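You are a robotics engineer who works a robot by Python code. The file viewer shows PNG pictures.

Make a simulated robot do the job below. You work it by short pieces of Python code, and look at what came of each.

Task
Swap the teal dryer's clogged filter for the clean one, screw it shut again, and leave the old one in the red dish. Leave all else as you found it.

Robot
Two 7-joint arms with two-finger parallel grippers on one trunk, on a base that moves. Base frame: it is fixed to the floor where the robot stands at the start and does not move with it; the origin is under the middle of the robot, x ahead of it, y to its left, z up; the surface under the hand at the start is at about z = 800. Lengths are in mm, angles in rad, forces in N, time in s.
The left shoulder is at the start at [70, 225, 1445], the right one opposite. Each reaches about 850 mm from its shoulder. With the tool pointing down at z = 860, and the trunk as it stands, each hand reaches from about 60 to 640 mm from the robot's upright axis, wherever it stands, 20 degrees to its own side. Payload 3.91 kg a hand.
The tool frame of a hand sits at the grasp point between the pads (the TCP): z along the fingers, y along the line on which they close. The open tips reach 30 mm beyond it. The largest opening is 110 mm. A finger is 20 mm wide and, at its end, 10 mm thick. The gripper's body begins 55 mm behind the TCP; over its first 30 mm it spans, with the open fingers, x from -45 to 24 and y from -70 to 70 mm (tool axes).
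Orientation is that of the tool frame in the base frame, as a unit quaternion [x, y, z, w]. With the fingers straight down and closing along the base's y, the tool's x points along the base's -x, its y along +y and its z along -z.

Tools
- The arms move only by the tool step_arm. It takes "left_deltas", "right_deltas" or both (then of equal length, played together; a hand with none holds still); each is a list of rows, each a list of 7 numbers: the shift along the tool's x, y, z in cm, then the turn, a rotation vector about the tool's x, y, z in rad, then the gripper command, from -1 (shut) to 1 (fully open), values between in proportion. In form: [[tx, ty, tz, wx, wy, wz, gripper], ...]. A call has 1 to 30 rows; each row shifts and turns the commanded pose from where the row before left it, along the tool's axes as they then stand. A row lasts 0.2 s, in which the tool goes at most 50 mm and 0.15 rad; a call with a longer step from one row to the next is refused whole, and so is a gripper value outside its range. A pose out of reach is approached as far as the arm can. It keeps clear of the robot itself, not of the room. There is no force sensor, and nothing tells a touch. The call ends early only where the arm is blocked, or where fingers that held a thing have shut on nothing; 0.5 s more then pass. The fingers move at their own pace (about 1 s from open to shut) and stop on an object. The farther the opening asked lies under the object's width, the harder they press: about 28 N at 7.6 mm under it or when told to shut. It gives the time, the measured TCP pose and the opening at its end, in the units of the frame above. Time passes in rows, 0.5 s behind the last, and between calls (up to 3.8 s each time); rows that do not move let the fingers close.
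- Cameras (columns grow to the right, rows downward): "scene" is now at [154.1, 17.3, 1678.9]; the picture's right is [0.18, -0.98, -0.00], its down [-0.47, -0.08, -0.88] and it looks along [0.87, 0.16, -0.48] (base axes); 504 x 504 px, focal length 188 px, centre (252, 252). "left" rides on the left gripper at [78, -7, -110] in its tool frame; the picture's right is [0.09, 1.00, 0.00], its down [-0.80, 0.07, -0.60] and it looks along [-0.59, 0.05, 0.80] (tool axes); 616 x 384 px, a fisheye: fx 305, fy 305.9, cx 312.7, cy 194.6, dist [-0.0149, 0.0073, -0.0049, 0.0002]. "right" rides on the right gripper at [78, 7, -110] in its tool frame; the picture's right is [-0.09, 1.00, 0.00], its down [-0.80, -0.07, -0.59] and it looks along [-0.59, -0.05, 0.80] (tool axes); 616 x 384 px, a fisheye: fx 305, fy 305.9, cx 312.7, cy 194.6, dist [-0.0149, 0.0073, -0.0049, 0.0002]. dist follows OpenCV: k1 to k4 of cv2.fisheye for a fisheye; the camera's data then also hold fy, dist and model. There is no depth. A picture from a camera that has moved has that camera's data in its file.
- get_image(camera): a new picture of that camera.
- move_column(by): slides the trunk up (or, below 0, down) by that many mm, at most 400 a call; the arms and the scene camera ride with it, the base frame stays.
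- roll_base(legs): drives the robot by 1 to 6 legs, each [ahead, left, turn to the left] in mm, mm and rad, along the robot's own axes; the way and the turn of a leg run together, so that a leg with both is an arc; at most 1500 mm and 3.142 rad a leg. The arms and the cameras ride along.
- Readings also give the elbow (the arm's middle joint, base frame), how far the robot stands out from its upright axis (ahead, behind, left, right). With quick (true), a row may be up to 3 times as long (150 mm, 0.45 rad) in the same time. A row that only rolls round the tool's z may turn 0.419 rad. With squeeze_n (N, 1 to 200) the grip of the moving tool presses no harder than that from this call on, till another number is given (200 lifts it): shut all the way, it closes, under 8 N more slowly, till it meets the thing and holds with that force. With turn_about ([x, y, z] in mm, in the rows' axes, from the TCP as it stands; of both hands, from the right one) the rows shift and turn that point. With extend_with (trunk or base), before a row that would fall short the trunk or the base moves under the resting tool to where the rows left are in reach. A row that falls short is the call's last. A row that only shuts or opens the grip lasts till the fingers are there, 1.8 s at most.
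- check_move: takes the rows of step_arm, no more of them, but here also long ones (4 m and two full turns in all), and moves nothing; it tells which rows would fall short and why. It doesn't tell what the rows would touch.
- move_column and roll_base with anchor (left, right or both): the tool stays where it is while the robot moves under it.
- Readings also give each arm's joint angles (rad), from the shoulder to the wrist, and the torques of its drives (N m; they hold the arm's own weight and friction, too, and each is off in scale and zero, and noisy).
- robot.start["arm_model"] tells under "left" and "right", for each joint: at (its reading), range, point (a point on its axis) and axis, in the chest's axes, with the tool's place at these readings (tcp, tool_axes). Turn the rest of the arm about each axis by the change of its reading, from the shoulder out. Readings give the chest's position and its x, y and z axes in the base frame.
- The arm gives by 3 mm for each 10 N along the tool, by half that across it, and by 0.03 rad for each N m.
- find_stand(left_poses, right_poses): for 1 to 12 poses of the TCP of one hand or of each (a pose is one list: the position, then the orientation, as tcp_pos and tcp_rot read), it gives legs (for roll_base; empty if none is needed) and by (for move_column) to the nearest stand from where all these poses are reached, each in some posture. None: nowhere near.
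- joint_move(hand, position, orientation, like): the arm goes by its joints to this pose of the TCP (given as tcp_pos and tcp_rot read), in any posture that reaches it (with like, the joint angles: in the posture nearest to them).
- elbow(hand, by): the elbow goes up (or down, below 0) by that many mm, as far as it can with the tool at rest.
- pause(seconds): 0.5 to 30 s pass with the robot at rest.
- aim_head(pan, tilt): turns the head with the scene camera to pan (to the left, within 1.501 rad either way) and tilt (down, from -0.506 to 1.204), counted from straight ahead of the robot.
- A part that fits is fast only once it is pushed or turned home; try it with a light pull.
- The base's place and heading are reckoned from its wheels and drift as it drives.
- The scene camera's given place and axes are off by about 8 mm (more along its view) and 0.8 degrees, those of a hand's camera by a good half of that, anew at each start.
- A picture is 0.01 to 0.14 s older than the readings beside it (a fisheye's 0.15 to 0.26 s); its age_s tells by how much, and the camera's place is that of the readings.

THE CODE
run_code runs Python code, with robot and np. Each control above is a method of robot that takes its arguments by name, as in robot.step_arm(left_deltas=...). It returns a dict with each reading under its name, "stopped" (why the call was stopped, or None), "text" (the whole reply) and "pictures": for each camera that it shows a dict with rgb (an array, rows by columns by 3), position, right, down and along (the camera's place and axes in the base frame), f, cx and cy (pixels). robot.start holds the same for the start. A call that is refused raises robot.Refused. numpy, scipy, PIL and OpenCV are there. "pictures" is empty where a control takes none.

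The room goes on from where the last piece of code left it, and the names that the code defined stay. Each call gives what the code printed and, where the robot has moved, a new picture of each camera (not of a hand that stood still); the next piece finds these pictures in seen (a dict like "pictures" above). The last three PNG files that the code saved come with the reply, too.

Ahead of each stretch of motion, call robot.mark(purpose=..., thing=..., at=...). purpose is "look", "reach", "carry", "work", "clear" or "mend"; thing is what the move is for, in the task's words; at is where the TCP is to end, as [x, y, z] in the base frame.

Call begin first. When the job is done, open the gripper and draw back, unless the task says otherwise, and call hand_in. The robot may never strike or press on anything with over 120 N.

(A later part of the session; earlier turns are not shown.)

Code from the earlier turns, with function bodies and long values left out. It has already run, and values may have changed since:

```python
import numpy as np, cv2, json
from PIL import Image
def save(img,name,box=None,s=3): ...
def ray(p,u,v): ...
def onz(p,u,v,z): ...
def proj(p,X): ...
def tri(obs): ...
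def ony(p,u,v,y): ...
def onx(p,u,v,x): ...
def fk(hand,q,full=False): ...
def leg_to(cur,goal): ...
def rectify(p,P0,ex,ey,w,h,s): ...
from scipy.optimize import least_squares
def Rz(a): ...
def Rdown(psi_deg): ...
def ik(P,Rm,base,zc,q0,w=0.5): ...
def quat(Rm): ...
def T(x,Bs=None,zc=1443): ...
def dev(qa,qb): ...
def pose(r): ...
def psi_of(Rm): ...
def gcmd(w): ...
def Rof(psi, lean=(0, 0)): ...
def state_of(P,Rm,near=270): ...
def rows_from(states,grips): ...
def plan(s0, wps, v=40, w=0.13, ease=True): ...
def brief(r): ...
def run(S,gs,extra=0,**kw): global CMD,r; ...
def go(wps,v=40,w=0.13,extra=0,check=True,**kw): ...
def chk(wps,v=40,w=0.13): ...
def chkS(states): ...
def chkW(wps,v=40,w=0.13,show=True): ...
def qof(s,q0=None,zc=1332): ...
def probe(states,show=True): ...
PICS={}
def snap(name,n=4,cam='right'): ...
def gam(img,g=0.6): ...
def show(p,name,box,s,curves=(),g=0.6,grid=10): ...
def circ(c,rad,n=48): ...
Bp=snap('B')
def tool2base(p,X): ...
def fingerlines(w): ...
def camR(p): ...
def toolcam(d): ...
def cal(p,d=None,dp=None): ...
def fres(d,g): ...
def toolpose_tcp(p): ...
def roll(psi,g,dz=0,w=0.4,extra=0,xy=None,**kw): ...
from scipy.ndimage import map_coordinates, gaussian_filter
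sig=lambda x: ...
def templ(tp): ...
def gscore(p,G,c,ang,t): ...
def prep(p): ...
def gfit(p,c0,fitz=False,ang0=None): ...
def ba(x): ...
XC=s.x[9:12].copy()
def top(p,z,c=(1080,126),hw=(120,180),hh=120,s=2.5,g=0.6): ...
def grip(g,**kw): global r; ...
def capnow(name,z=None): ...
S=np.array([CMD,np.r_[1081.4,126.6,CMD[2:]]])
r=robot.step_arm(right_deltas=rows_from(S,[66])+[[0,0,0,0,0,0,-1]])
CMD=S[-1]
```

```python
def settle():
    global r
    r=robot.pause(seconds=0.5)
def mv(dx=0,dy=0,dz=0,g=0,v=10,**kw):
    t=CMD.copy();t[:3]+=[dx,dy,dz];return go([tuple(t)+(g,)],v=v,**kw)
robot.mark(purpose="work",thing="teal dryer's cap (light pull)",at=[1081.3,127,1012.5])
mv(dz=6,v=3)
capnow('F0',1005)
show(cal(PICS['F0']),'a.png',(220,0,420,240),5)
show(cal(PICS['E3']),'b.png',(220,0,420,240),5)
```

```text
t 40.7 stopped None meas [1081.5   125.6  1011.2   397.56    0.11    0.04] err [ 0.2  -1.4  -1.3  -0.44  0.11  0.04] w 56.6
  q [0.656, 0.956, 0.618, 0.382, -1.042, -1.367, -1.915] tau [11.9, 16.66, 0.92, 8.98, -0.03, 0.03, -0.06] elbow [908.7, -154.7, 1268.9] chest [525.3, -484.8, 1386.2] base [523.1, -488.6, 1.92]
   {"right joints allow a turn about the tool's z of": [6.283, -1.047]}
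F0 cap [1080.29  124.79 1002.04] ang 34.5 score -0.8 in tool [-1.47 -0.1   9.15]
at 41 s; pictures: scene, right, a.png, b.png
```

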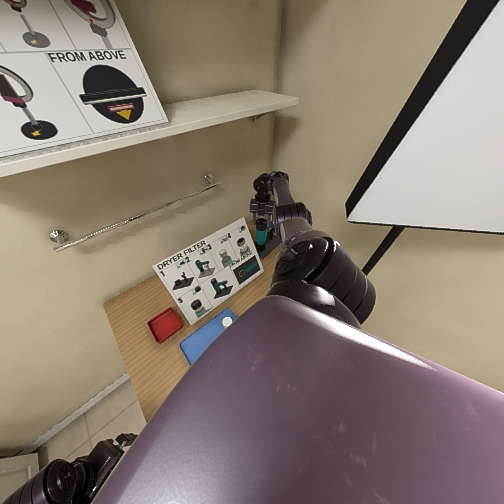

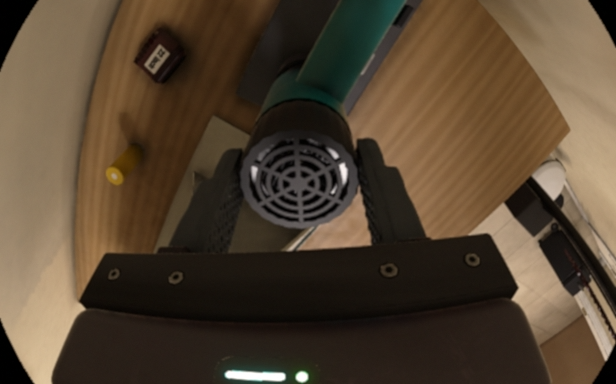

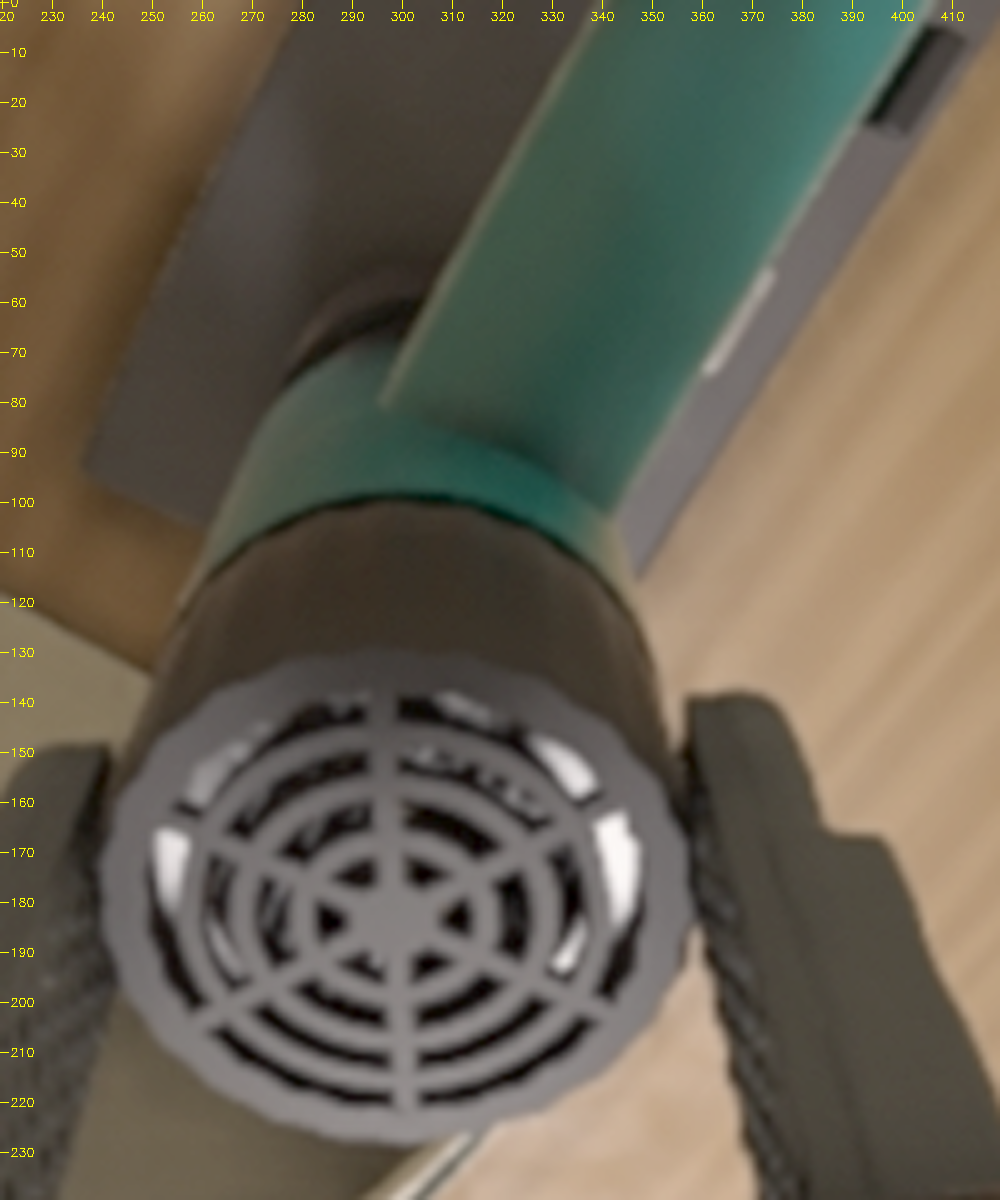

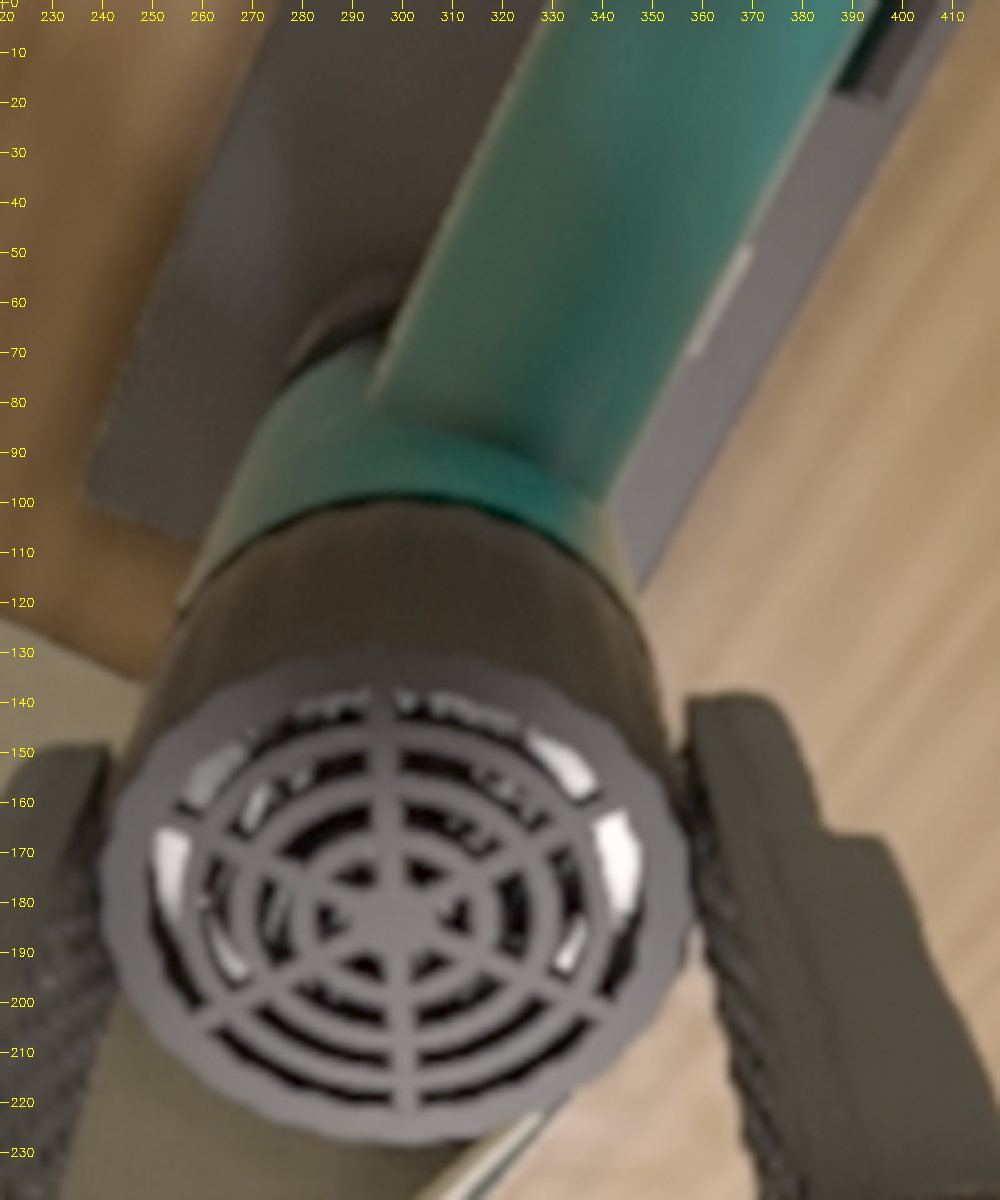

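```python
def seq(parts,**kw):
    # parts: ('go',wps,v,w) or ('grip',w)
    global r,CMD
    rows=[];cur=CMD.copy()
    for p in parts:
        if p[0]=='grip': rows.append([0,0,0,0,0,0,gcmd(p[1])])
        else:
            S,gs=plan(cur,p[1],p[2],p[3]);rows+=rows_from(S,gs);cur=S[-1].copy()
    for i in range(0,len(rows),30):
        r=robot.step_arm(right_deltas=rows[i:i+30],**kw)
        if r['stopped']: break
    CMD=cur;brief(r);return r
robot.mark(purpose="reach",thing="teal dryer's cap (second stroke)",at=[1081.0,126.2,1006.5])
seq([('go',[(1081.3,127,1007,398,0,0,0)],3,0.15),('grip',72),('go',[(1080.9,126.2,1006.5,68,0,0,72)],10,0.35)])
settle()
capnow('G0',999)
Image.fromarray(np.hstack([top(PICS['E0'],806),top(PICS['G0'],806)])).save('a.png')
```

```text
t 46.6 stopped None meas [1079.3   124.6  1007.3    67.83   -0.06    0.1 ] err [-1.6  -1.6   0.8  -0.17 -0.06  0.1 ] w 71.9
  q [0.937, 0.761, 0.726, 0.325, 1.047, -1.307, 1.866] tau [14.1, 10.69, -2.05, 7.29, -0.17, 0.09, 0.04] elbow [851.2, -103.5, 1280.1] chest [523.9, -485.7, 1386.4] base [523.1, -488.6, 1.92]
   {"right joints allow a turn about the tool's z of": [1.047, -6.283]}
G0 cap [1079.39  124.63  998.91] ang 34.5 score -0.83 in tool [-0.    0.22  8.59]
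at 47 s; pictures: scene, right, a.png
```

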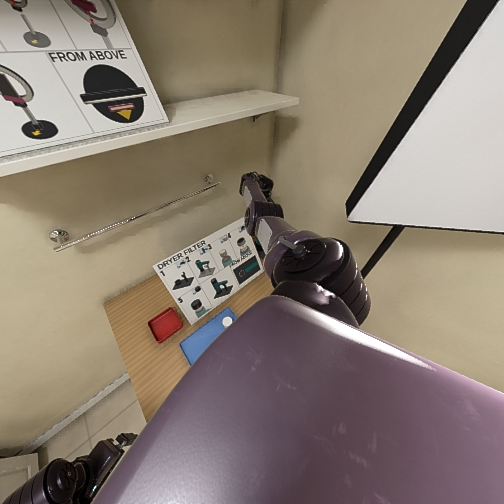

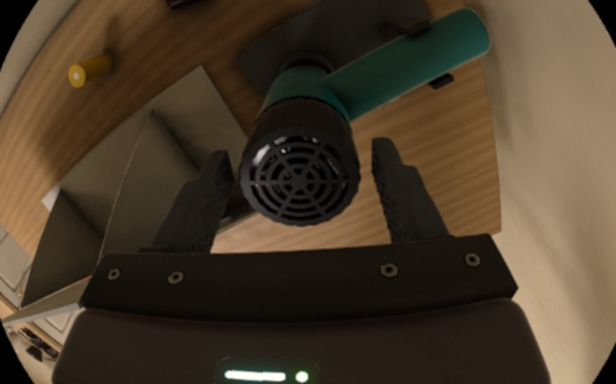

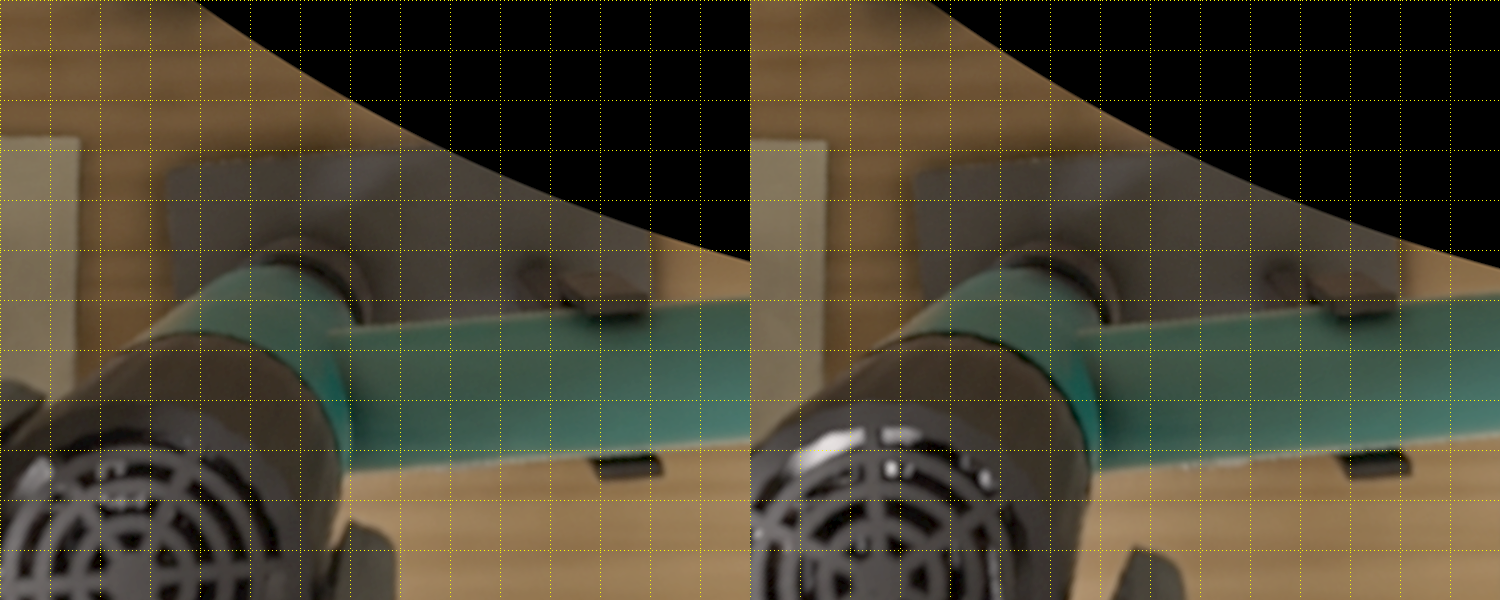

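```python
robot.mark(purpose="work",thing="teal dryer's cap (unscrew)",at=[1080.9,126.2,1015])
seq([('grip',0),('go',[(1080.9,126.2,1008.8,398,0,0,0)],10,0.25)])
mv(dz=6,v=3)
capnow('H0',1006)
show(cal(PICS['H0']),'a.png',(220,0,420,240),5)
```

```text
t 53.1 stopped None meas [1081.    124.7  1010.7   398.07   -0.15    0.07] err [ 0.1  -1.5   1.9   0.07 -0.15  0.07] w 56.3
  q [0.66, 0.958, 0.613, 0.372, -1.03, -1.36, -1.937] tau [10.11, 14.04, 0.44, 6.44, -0.37, -0.21, -0.01] elbow [908.2, -154.8, 1268.4] chest [524.3, -486.2, 1386.9] base [523.1, -488.6, 1.918]
   {"right joints allow a turn about the tool's z of": [6.283, -1.047]}
t 54.2 stopped None meas [1079.5   125.7  1013.6   397.7    -0.25    0.03] err [-1.4  -0.5  -1.2  -0.3  -0.25  0.03] w 56.3
  q [0.663, 0.96, 0.621, 0.379, -1.054, -1.374, -1.913] tau [12.29, 16.64, 0.84, 9.04, -0.17, -0.02, 0.06] elbow [909.8, -154.9, 1272.3] chest [525.3, -483.8, 1387.4] base [523.1, -488.6, 1.92]
   {"right joints allow a turn about the tool's z of": [2.443, -1.047]}
H0 cap [1079.1   125.53 1004.82] ang 4.3 score -0.82 in tool [-0.39 -0.09  8.78]
at 54 s; pictures: scene, right, a.png
```

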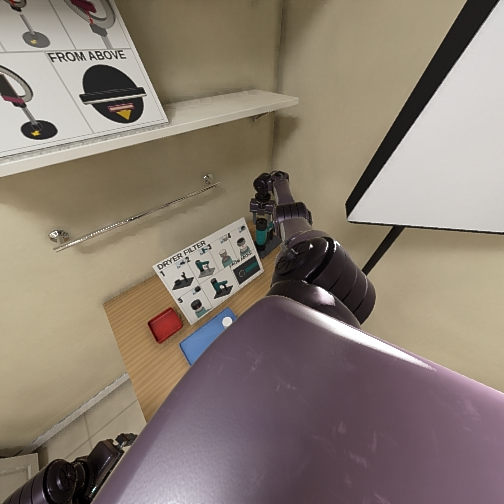

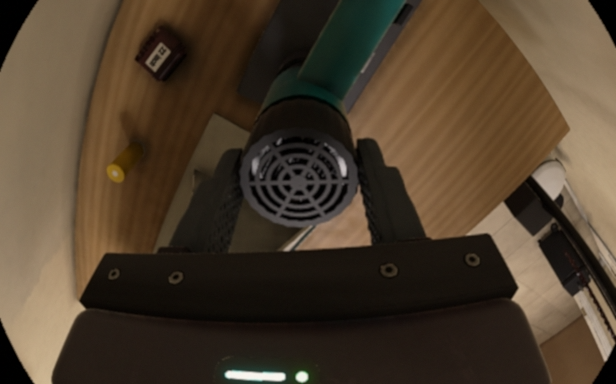

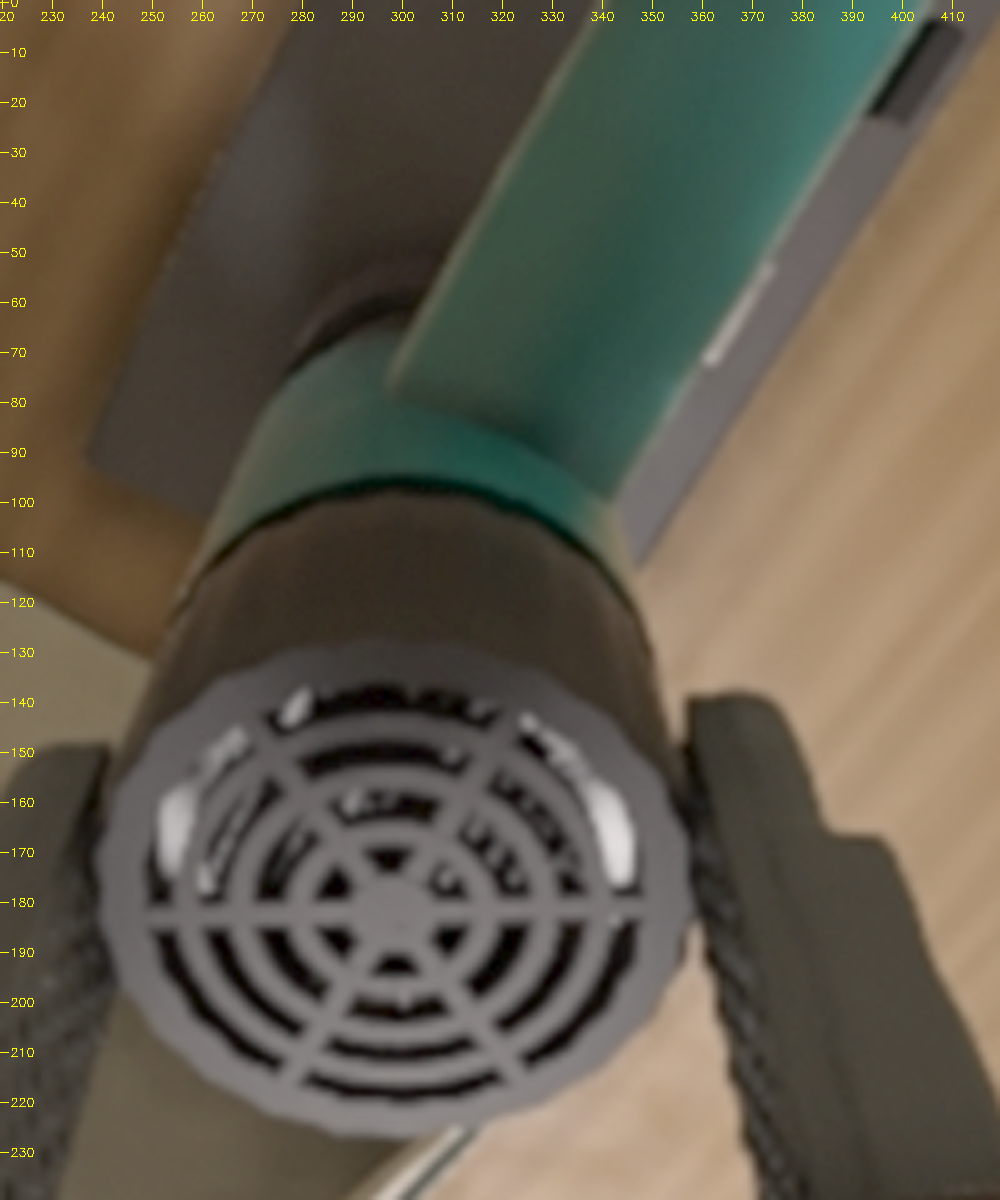

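```python
def gapprof(name,zc0):
    p=PICS[name];q=cal(p);c,a,sc=gfit(q,np.r_[XC[:2],zc0],True);P,Rm=pose(p['r']);psi=np.radians(psi_of(Rm))
    zs=np.arange(-25,-60,-0.5);out=[]
    for dz in zs:
        an=psi+np.radians(np.arange(-35,36,2.));Xs=np.stack([c[0]+27*np.cos(an),c[1]+27*np.sin(an),c[2]+dz+0*an],1);uv=proj(q,Xs)
        out.append([map_coordinates(p['rgb'][...,k].astype(float),[uv[:,1],uv[:,0]],order=1).mean() for k in range(3)])
    out=np.array(out);L=out.mean(1);i=np.argmin(L[8:45])+8
    g=out[:,1];hi=g[i+8:i+12].mean();j=i+np.argmax(g[i:]>(hi+g[i])/2)
    ze=np.interp((hi+g[i])/2,g[j-1:j+1],zs[j-1:j+1])
    print(name,'capz',round(c[2],1),'dark at',zs[i],'teal starts',round(ze,2),'-> body top z',round(c[2]+ze,1))
for n,z in (('D',996),('E0',996),('E3',999),('F0',1002),('G0',999),('H0',1005)): gapprof(n,z)
```

```text
D capz 996.1 dark at -36.0 teal starts -38.26 -> body top z 957.9
E0 capz 996.8 dark at -36.5 teal starts -38.83 -> body top z 958.0
E3 capz 998.7 dark at -39.0 teal starts -41.7 -> body top z 957.0
F0 capz 1002.0 dark at -39.0 teal starts -41.4 -> body top z 960.6
G0 capz 998.9 dark at -38.5 teal starts -41.14 -> body top z 957.8
H0 capz 1004.8 dark at -40.0 teal starts -42.91 -> body top z 961.9
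at 54 s; pictures: none, as the robot has not moved
```

```python
robot.mark(purpose="reach",thing="teal dryer's cap (third stroke)",at=[1080.9,126.2,1009])
seq([('go',[(1080.9,126.2,1009.6,398,0,0,0)],3,0.15),('grip',72),('go',[(1080.9,126.2,1009.2,68,0,0,72)],10,0.35)])
settle()
capnow('I0',1001);gapprof('I0',1001)
```

```text
t 59.7 stopped None meas [1079.7   126.1  1009.2    67.83   -0.06    0.1 ] err [-1.2  -0.1   0.   -0.17 -0.06  0.1 ] w 72.3
  q [0.937, 0.761, 0.712, 0.332, 1.056, -1.321, 1.859] tau [14.14, 11.4, -2.17, 7.41, -0.15, 0.07, 0.03] elbow [851.9, -106.4, 1272.4] chest [525.0, -484.4, 1386.9] base [523.1, -488.6, 1.92]
   {"right joints allow a turn about the tool's z of": [1.222, -6.283]}
I0 cap [1080.18  125.39 1000.17] ang 4.6 score -0.86 in tool [-0.66  0.58  9.13]
I0 capz 1000.2 dark at -40.5 teal starts -43.25 -> body top z 956.9
at 60 s; pictures: scene, right
```

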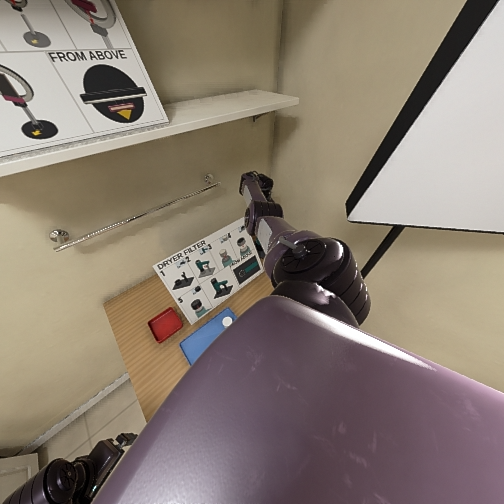

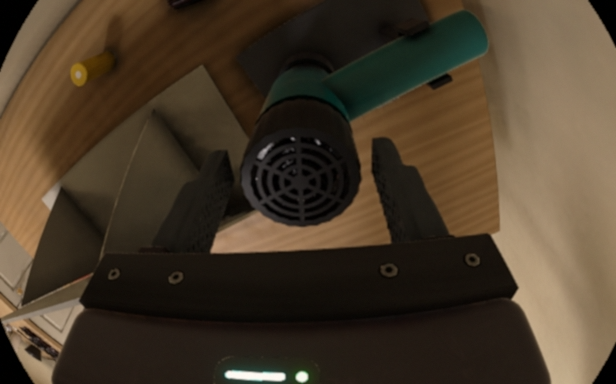

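```python
robot.mark(purpose="work",thing="teal dryer's cap (unscrew)",at=[1080.9,126.2,1017.5])
seq([('grip',0),('go',[(1080.9,126.2,1011.5,398,0,0,0)],10,0.25)])
mv(dz=6,v=3)
capnow('J0',1008);gapprof('J0',1008)
show(cal(PICS['J0']),'a.png',(220,0,420,240),5)
```

```text
t 66.3 stopped None meas [1079.4   125.2  1012.    398.07    0.04   -0.11] err [-1.5  -1.    0.5   0.07  0.04 -0.11] w 56.2
  q [0.661, 0.956, 0.627, 0.382, -1.037, -1.381, -1.934] tau [11.35, 15.02, 0.61, 7.71, -0.02, -0.1, 0.01] elbow [906.9, -154.9, 1266.8] chest [524.1, -484.6, 1384.3] base [523.1, -488.6, 1.92]
   {"right joints allow a turn about the tool's z of": [6.283, -1.047]}
t 67.3 stopped None meas [1080.2   125.5  1020.1   397.81   -0.04    0.11] err [-0.7  -0.7   2.6  -0.19 -0.04  0.11] w 56.2
  q [0.665, 0.958, 0.639, 0.394, -1.068, -1.398, -1.906] tau [10.96, 15.84, 0.94, 7.48, 0.0, -0.11, -0.05] elbow [908.4, -153.9, 1266.5] chest [524.0, -484.4, 1384.3] base [523.1, -488.6, 1.92]
   {"right joints allow a turn about the tool's z of": [2.443, -1.047]}
J0 cap [1080.07  125.55 1010.85] ang 34.2 score -0.92 in tool [-0.08 -0.1   9.25]
J0 capz 1010.8 dark at -43.5 teal starts -47.07 -> body top z 963.8
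at 67 s; pictures: scene, right, a.png
```

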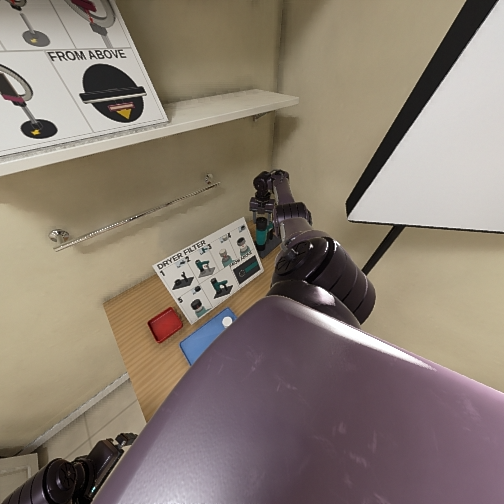

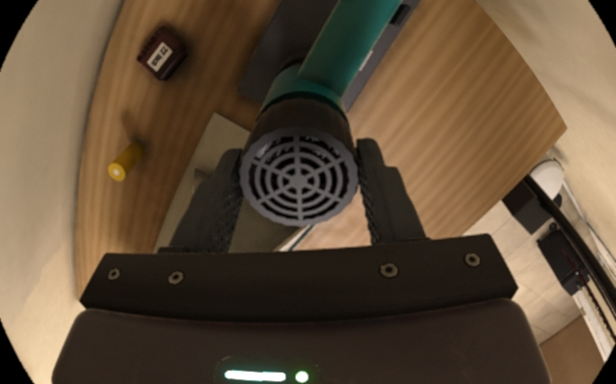

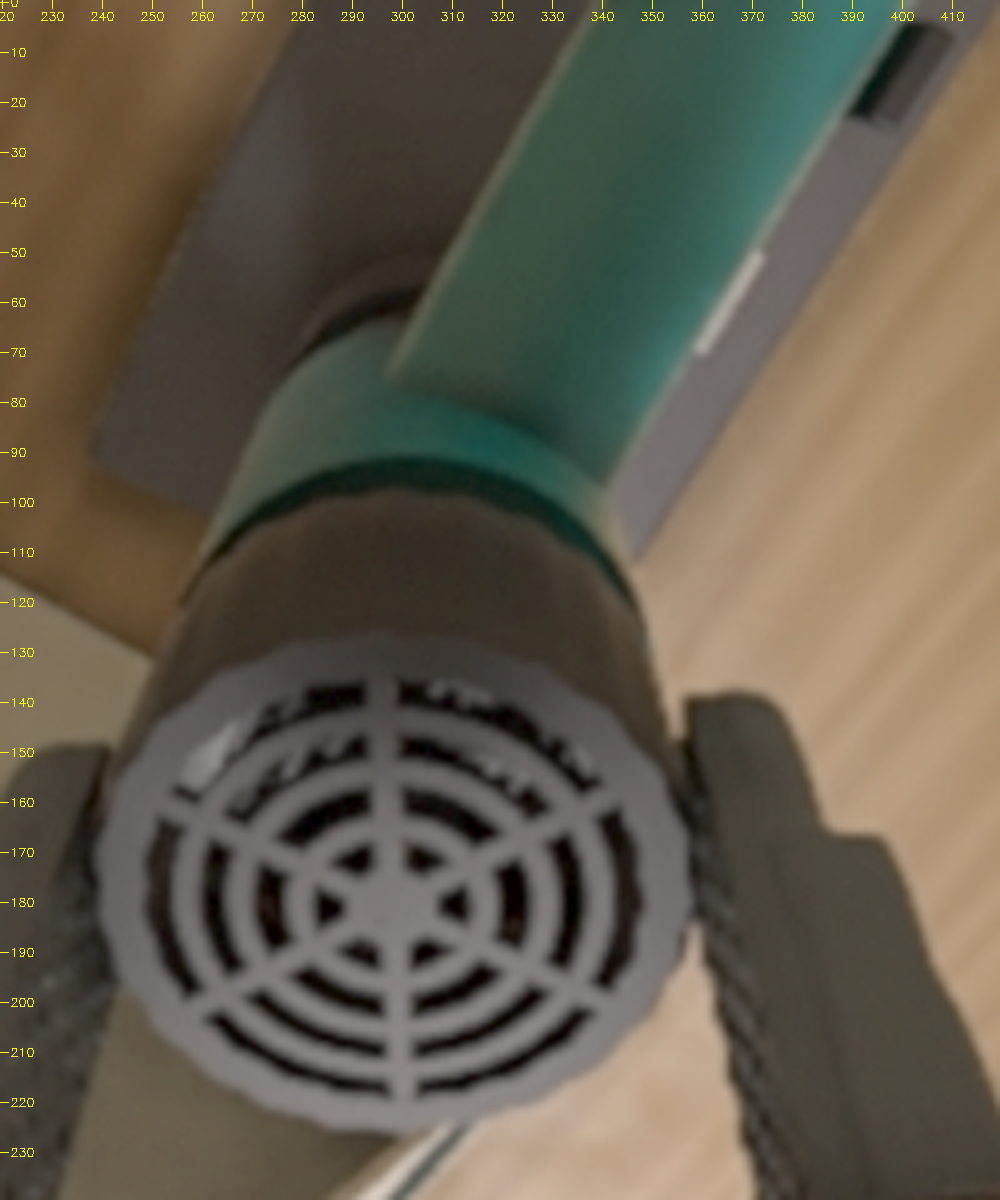

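```python
robot.mark(purpose="carry",thing="teal dryer's cap",at=[1080.9,126.2,1033])
mv(dz=15,v=6)
capnow('J1',1025)
show(cal(PICS['J1']),'a.png',(220,0,420,240),5)
```

```text
t 68.6 stopped None meas [1080.3   125.7  1033.4   397.81   -0.11   -0.04] err [-0.6  -0.5   0.9  -0.19 -0.11 -0.04] w 56.2
  q [0.688, 0.967, 0.658, 0.403, -1.126, -1.442, -1.861] tau [11.37, 15.29, 0.66, 7.82, -0.07, -0.1, -0.01] elbow [910.9, -153.3, 1271.3] chest [524.0, -484.3, 1384.3] base [523.1, -488.6, 1.92]
   {"right joints allow a turn about the tool's z of": [2.094, -1.222]}
J1 cap [1080.4   125.85 1024.49] ang 34.1 score -0.95 in tool [ 0.19 -0.05  8.91]
at 69 s; pictures: scene, right, a.png
```

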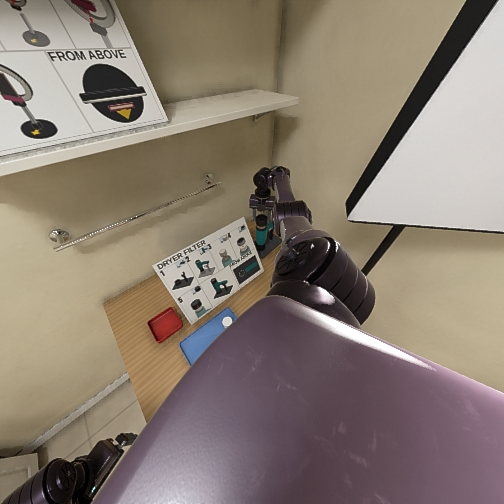

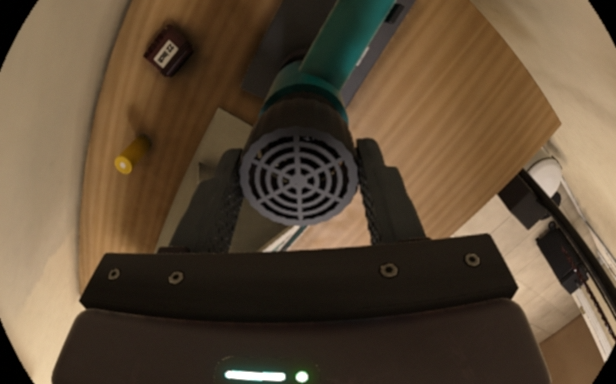

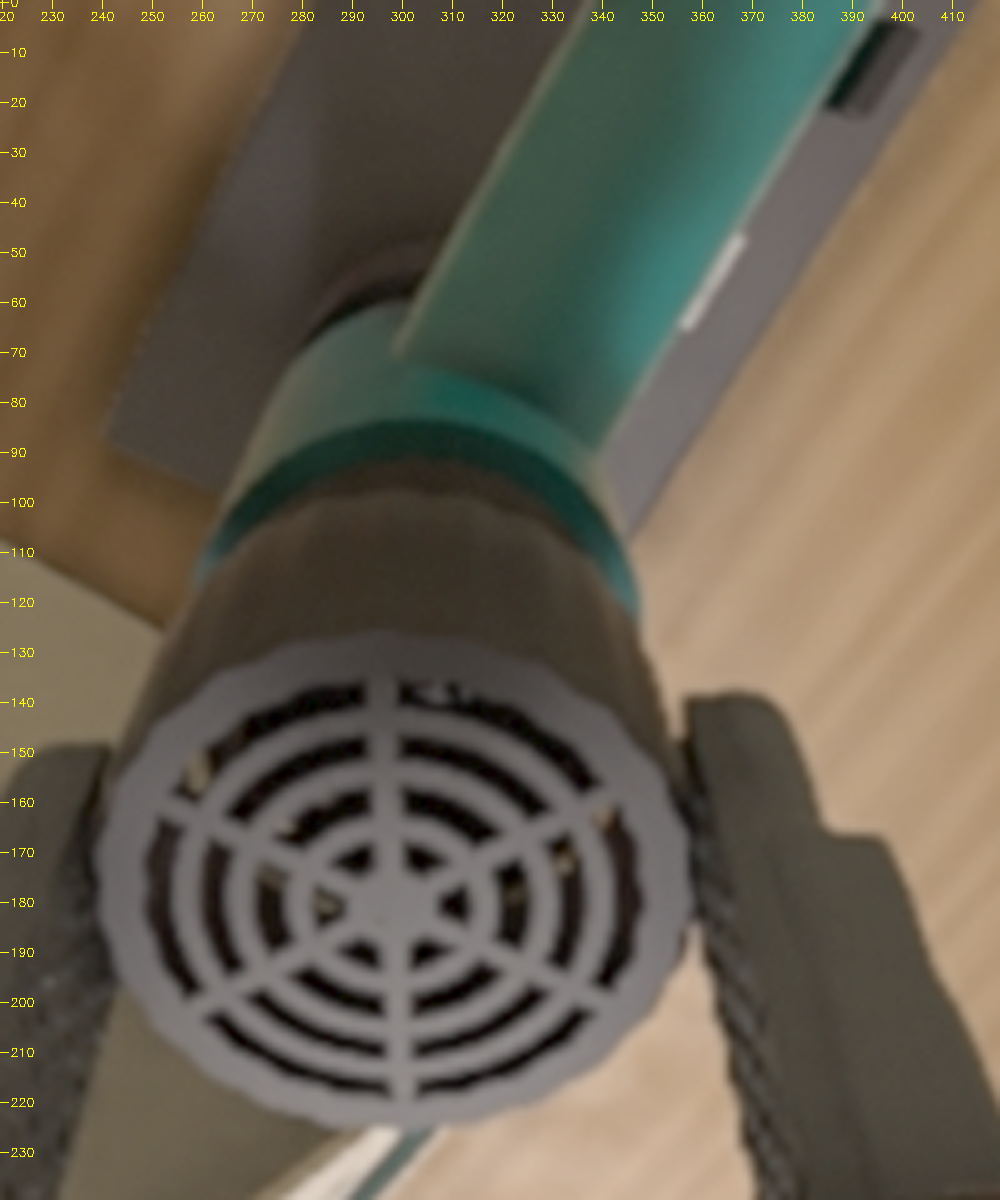

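```python
robot.mark(purpose="carry",thing="teal dryer's cap",at=[1070,-50,843])
CAPREF=CMD.copy()
wp=[(1080.9,126.2,1056,398,0,0,0),(1078,55,1052,375,0,0,0),(1072,-25,965,330,0,0,0),(1070,-50,880,300,0,0,0),(1070,-50,852,300,0,0,0)]
chkW(wp,w=0.14)
S,gs=plan(CMD,wp,35,0.14);print(S)
```

```text
every row is in reach
[[1080.9   126.2  1032.5   398.      0.      0.  ]
 [1080.9   126.2  1048.85  398.      0.      0.  ]
 [1080.17  106.4  1055.24  392.15    0.      0.  ]
 [1079.23   82.28 1054.08  384.66    0.      0.  ]
 [1078.28   60.42 1052.58  377.17    0.      0.  ]
 [1077.28   42.89 1048.72  369.68    0.      0.  ]
 [1076.2    26.87 1039.01  362.18    0.      0.  ]
 [1075.08   12.18 1024.76  354.69    0.      0.  ]
 [1074.01   -1.04 1007.51  347.2     0.      0.  ]
 [1073.02  -12.64  988.83  339.71    0.      0.  ]
 [1072.2   -22.45  970.26  332.22    0.      0.  ]
 [1071.58  -30.3   953.95  324.73    0.      0.  ]
 [1071.06  -36.85  939.58  317.24    0.      0.  ]
 [1070.58  -42.82  923.86  309.75    0.      0.  ]
 [1070.13  -48.38  900.94  302.27    0.      0.  ]
 [1070.    -50.    868.34  300.      0.      0.  ]
 [1070.    -50.    852.    300.      0.      0.  ]]
at 69 s; pictures: scene
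```

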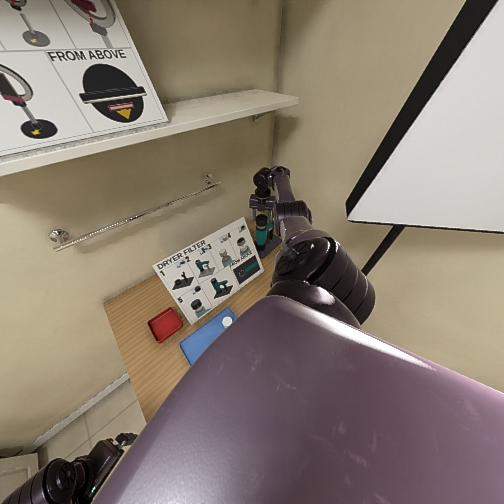

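```python
seq([('go',[wp[0]],12,0.14),('go',wp[1:],35,0.14)])
capnow_old=capnow
def capnow(name,c0):
    p=snap(name);q=cal(p);c0=np.r_[XC[:2],c0] if np.isscalar(c0) else np.array(c0,float)
    c,a,sc=gfit(q,c0,True);P,Rm=pose(p['r'])
    print(name,'cap',c,'ang',round(a,1),'score',round(sc,2),'in tool',Rm.T@(c-P));return p,c,a
capnow('K0',pose(r)[0]-[0,0,9])
```

```text
t 73.4 stopped None meas [1069.3   -49.6   852.9   300.16    0.06    0.1 ] err [-0.7   0.4   0.9   0.16  0.06  0.1 ] w 56.2
  q [0.035, 0.354, 1.243, 1.096, -0.572, -1.419, -0.873] tau [4.87, 14.25, 0.06, 7.99, -0.01, 0.04, -0.03] elbow [817.8, -289.9, 1112.6] chest [523.7, -485.5, 1387.0] base [523.1, -488.6, 1.92]
   {"right joints allow a turn about the tool's z of": [6.283, -4.014]}
K0 cap [1069.03  -48.81  842.89] ang 56.3 score -0.75 in tool [-0.81 -0.15 10.01]
at 73 s; pictures: scene, right
```

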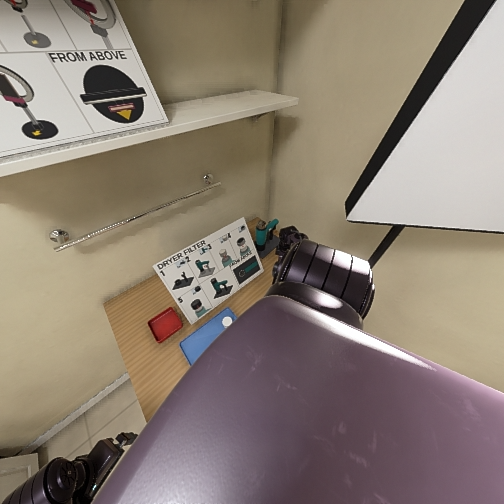

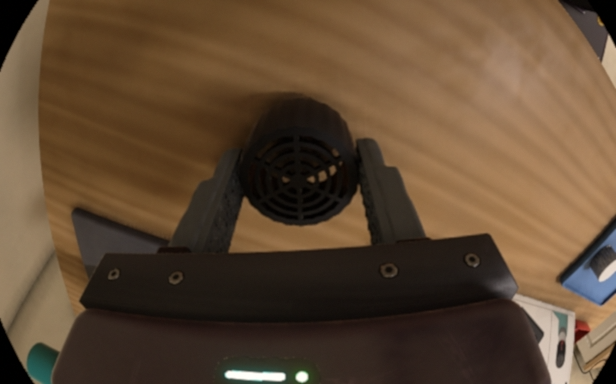

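```python
def press(zmin,step=2,thr=2.5,g=0,first=None):
    if first is not None: mv(dz=first-CMD[2],v=4,g=g)
    while r['right_tcp_pos'][2]-CMD[2]<thr and CMD[2]-step>=zmin-1e-6 and not r['stopped']:
        mv(dz=-step,v=3,g=g)
press(836,first=841)
```

```text
t 74.5 stopped None meas [1069.1   -51.4   843.4   300.16    0.06    0.1 ] err [-0.9  -1.4   2.4   0.16  0.06  0.1 ] w 56.2
  q [0.026, 0.363, 1.225, 1.059, -0.557, -1.381, -0.873] tau [4.12, 13.75, 0.45, 7.71, -0.08, 0.06, -0.03] elbow [821.8, -289.3, 1113.9] chest [523.7, -485.5, 1387.1] base [523.1, -488.6, 1.92]
   {"right joints allow a turn about the tool's z of": [6.283, -3.84]}
t 74.9 stopped None meas [1069.1   -51.2   843.1   300.      0.06    0.1 ] err [-0.9  -1.2   4.1  -0.    0.06  0.1 ] w 56.2
  q [0.024, 0.367, 1.22, 1.056, -0.555, -1.377, -0.873] tau [3.61, 13.04, 0.02, 6.59, 0.08, 0.23, 0.01] elbow [821.8, -289.3, 1113.9] chest [522.9, -487.1, 1385.8] base [523.1, -488.6, 1.92]
   {"right joints allow a turn about the tool's z of": [6.283, -3.84]}
at 75 s; pictures: scene, right
```

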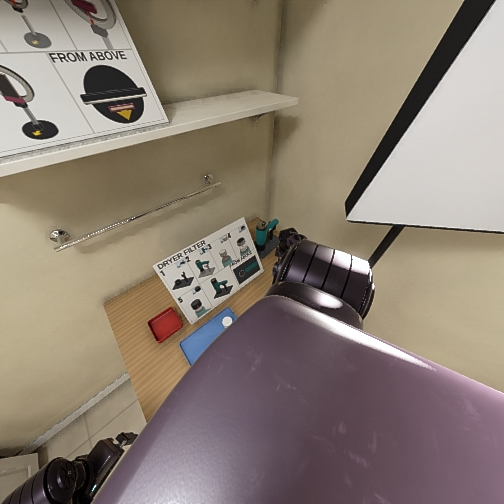

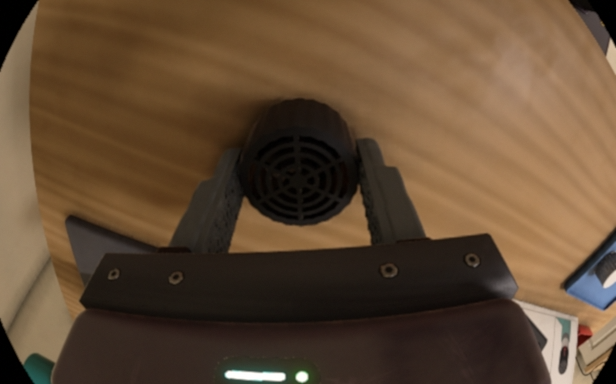

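```python
CAPPARK=np.array([1070,-50.5,842.5,300,0,0.])
robot.mark(purpose="clear",thing="teal dryer's cap",at=[1070,-50,885])
seq([('go',[(1070,-50,842,300,0,0,72)],5,0.14),('grip',72)])
capnow('K1',pose(r)[0]-[0,0,9])
robot.mark(purpose="reach",thing="teal dryer's mesh guard",at=[1080,80,1042])
wp=[(1070,-50,885,300,0,0,72),(1072,-20,975,295,0,0,66),(1077,45,1036,290,0,0,66),(1080,80,1042,290,0,0,66)]
chkW(wp);go(wp);settle()
G1=snap('G1');show(cal(G1),'a.png',(230,100,380,250),7)
```

```text
t 75.6 stopped None meas [1069.8  -50.1  843.3  300.     0.    -0. ] err [-0.2 -0.1  1.3 -0.   0.  -0. ] w 72.3
  q [0.024, 0.365, 1.223, 1.061, -0.559, -1.382, -0.873] tau [4.11, 13.49, 0.52, 8.29, -0.14, -0.11, 0.02] elbow [821.8, -289.3, 1113.9] chest [523.5, -486.6, 1386.3] base [523.1, -488.6, 1.92]
   {"right joints allow a turn about the tool's z of": [6.283, -3.84]}
K1 cap [1069.65  -50.5   833.95] ang 56.5 score -0.91 in tool [0.27 0.33 9.35]
   every row is in reach
t 78.4 stopped None meas [1078.8    79.8  1043.3   289.79    0.     -0.  ] err [-1.2  -0.2   1.3  -0.21  0.   -0.  ] w 66.1
  q [0.424, 0.599, 1.068, 1.086, -0.475, -1.822, -0.693] tau [9.6, 14.82, -1.15, 8.15, -0.09, -0.03, 0.0] elbow [846.0, -183.7, 1173.4] chest [524.7, -485.7, 1385.7] base [523.1, -488.6, 1.92]
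   {"right joints allow a turn about the tool's z of": [0.175, -3.142]}
at 79 s; pictures: scene, right, a.png
```

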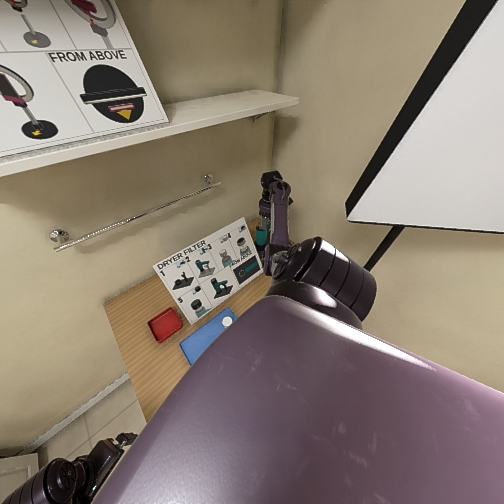

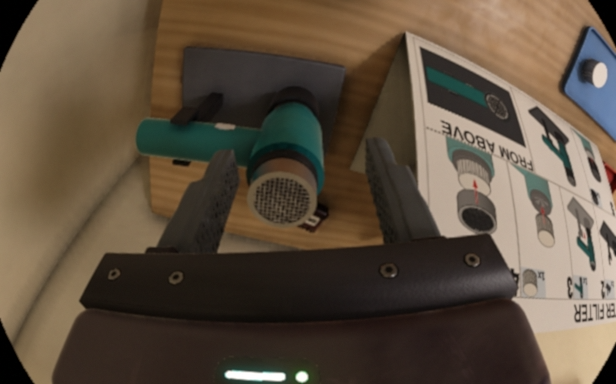

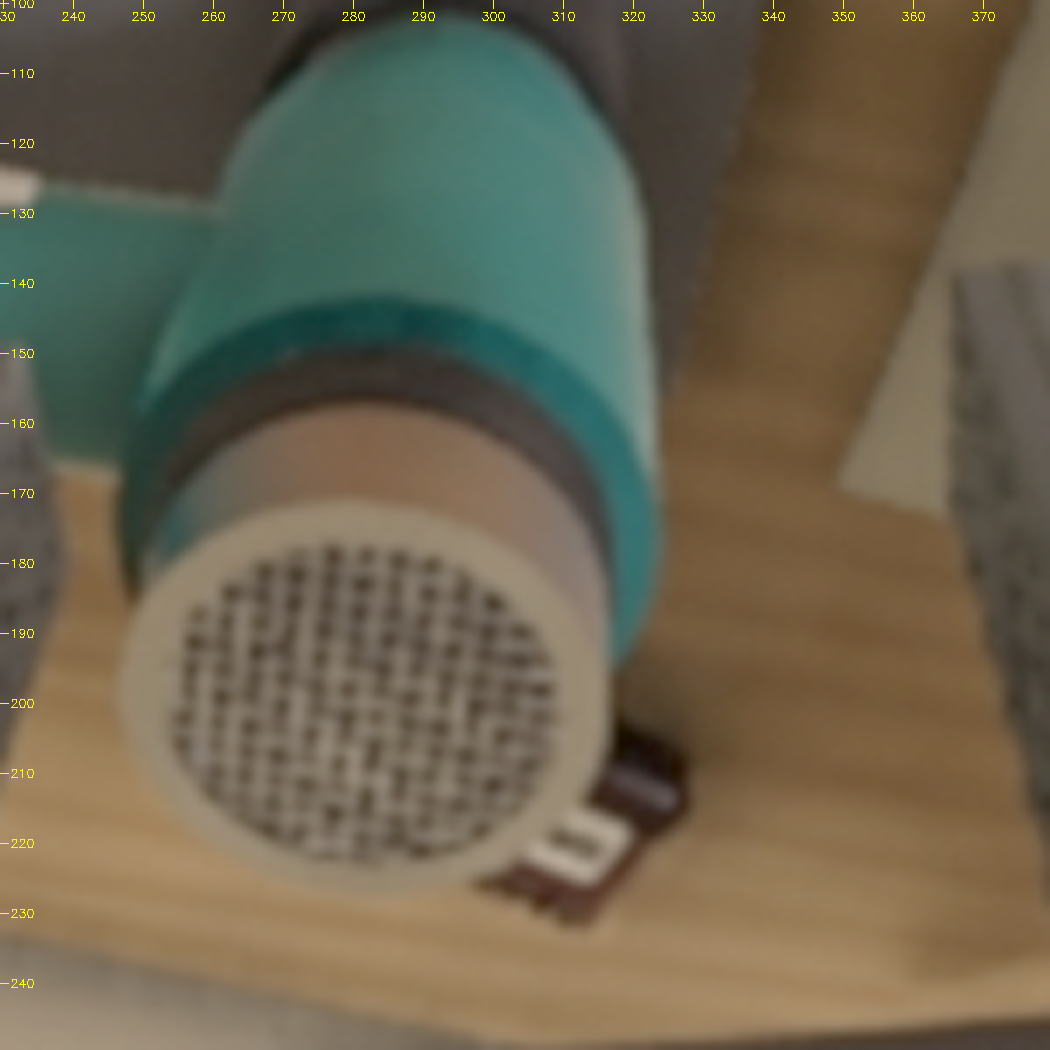

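```python
def zp(pts,box,s): return [(box[0]+x/s-.5,box[1]+y/s-.5) for x,y in pts]
def cres(q,pts,c,rad):
    return np.array([np.linalg.norm(onz(q,u,v,c[2])[:2]-c[:2])-rad for u,v in pts])
bx=(230,100)
body=zp([(378,296),(250,322),(150,400),(113,520),(520,325),(630,420),(663,530),(640,625)],bx,7)
col=zp([(375,343),(250,370),(170,440),(500,372),(590,450)],bx,7)
gb=zp([(365,403),(250,428),(160,510),(490,432),(585,520)],bx,7)
gt=zp([(365,497),(230,530),(119,690),(500,540),(612,700),(365,903),(540,835)],bx,7)
q=cal(G1)
def f(x):
    c=x[:2]
    return np.r_[cres(q,body,np.r_[c,x[2]],x[3]),cres(q,col,np.r_[c,x[2]],x[4]),cres(q,gb,np.r_[c,x[5]],x[7]),cres(q,gt,np.r_[c,x[6]],x[7]),(c-[1080.1,125.6])*0.5]
s=least_squares(f,[1080,126,962,28,23,972,990,22]);print(s.x,np.abs(s.fun).max())
```

```text
[1079.68  125.43  963.21   28.82   24.05  974.28  991.58   23.13] 0.9911474704633676
at 79 s; pictures: none, as the robot has not moved
```

```python
robot.mark(purpose="reach",thing="teal dryer's mesh guard",at=[1080.6,126,1007.5])
go([(1080.6,126,1032,290,0,0,64),(1080.6,126,1007.5,290,0,0,64)],v=18);settle()
G2=snap('G2')
def edgefit(p,c0,rad,arc=None,span=2.0,fitr=False,fitz=False,sign=0,n=60):
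    q=cal(p);c=np.array(c0,float);I=gaussian_filter(p['rgb'].astype(float),(0.6,0.6,0));P,Rm=pose(p['r']);psi=np.radians(psi_of(Rm))
    an=psi+(np.linspace(-np.pi,np.pi,n,endpoint=False) if arc is None else np.radians(np.linspace(arc[0],arc[1],n)))
    for it in range(3):
        ds=np.arange(-span,span+.01,0.1);pts=[]
        for a in an:
            uv=proj(q,c+np.outer(rad+ds,[np.cos(a),np.sin(a),0]))
            v=np.stack([map_coordinates(I[...,k],[uv[:,1],uv[:,0]],order=1) for k in range(3)],1)
            gd=gaussian_filter(np.gradient(v,axis=0),(2,0));g=np.linalg.norm(gd,axis=1) if sign==0 else sign*gd.sum(1)
            i=np.argmax(g)
            if 0<i<len(ds)-1: pts.append(uv[i])
        s=least_squares(lambda x:np.r_[cres(q,pts,c+[x[0],x[1],x[3]*fitz],rad+x[2]*fitr),1e-3*x],np.zeros(4),loss='cauchy',f_scale=0.3)
        c=c+[s.x[0],s.x[1],s.x[3]*fitz];rad+=s.x[2]*fitr;span=max(span*0.7,1.0)
    print('circle',c,'r',round(rad,2),'n',len(pts),'mad',round(np.median(np.abs(s.fun[:-4])),2),'in tool',Rm.T@(c-P),'base off',c-P)
    return c,rad
c,rad=edgefit(G2,[1079.9,125.5,991.6],23,fitr=True)
show(cal(G2),'a.png',(220,90,380,240),7,[circ(c,rad),circ(c-[0,0,17.3],rad)])
```

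```text
t 80.6 stopped None meas [1080.3   124.7  1008.1   289.79   -0.07   -0.09] err [-0.3  -1.3   0.6  -0.21 -0.07 -0.09] w 63.2
  q [0.522, 0.723, 0.876, 0.749, -0.394, -1.616, -0.672] tau [10.59, 15.23, -0.05, 8.55, -0.17, -0.09, -0.01] elbow [862.7, -162.0, 1207.0] chest [524.8, -485.3, 1385.7] base [523.1, -488.6, 1.92]
   {"right joints allow a turn about the tool's z of": [5.061, -2.967]}
circle [1080.56  124.71  991.6 ] r 22.56 n 55 mad 0.11 in tool [ 0.41 -0.36 16.  ] base off [  0.46  -0.29 -16.  ]
at 81 s; pictures: scene, right, a.png
```

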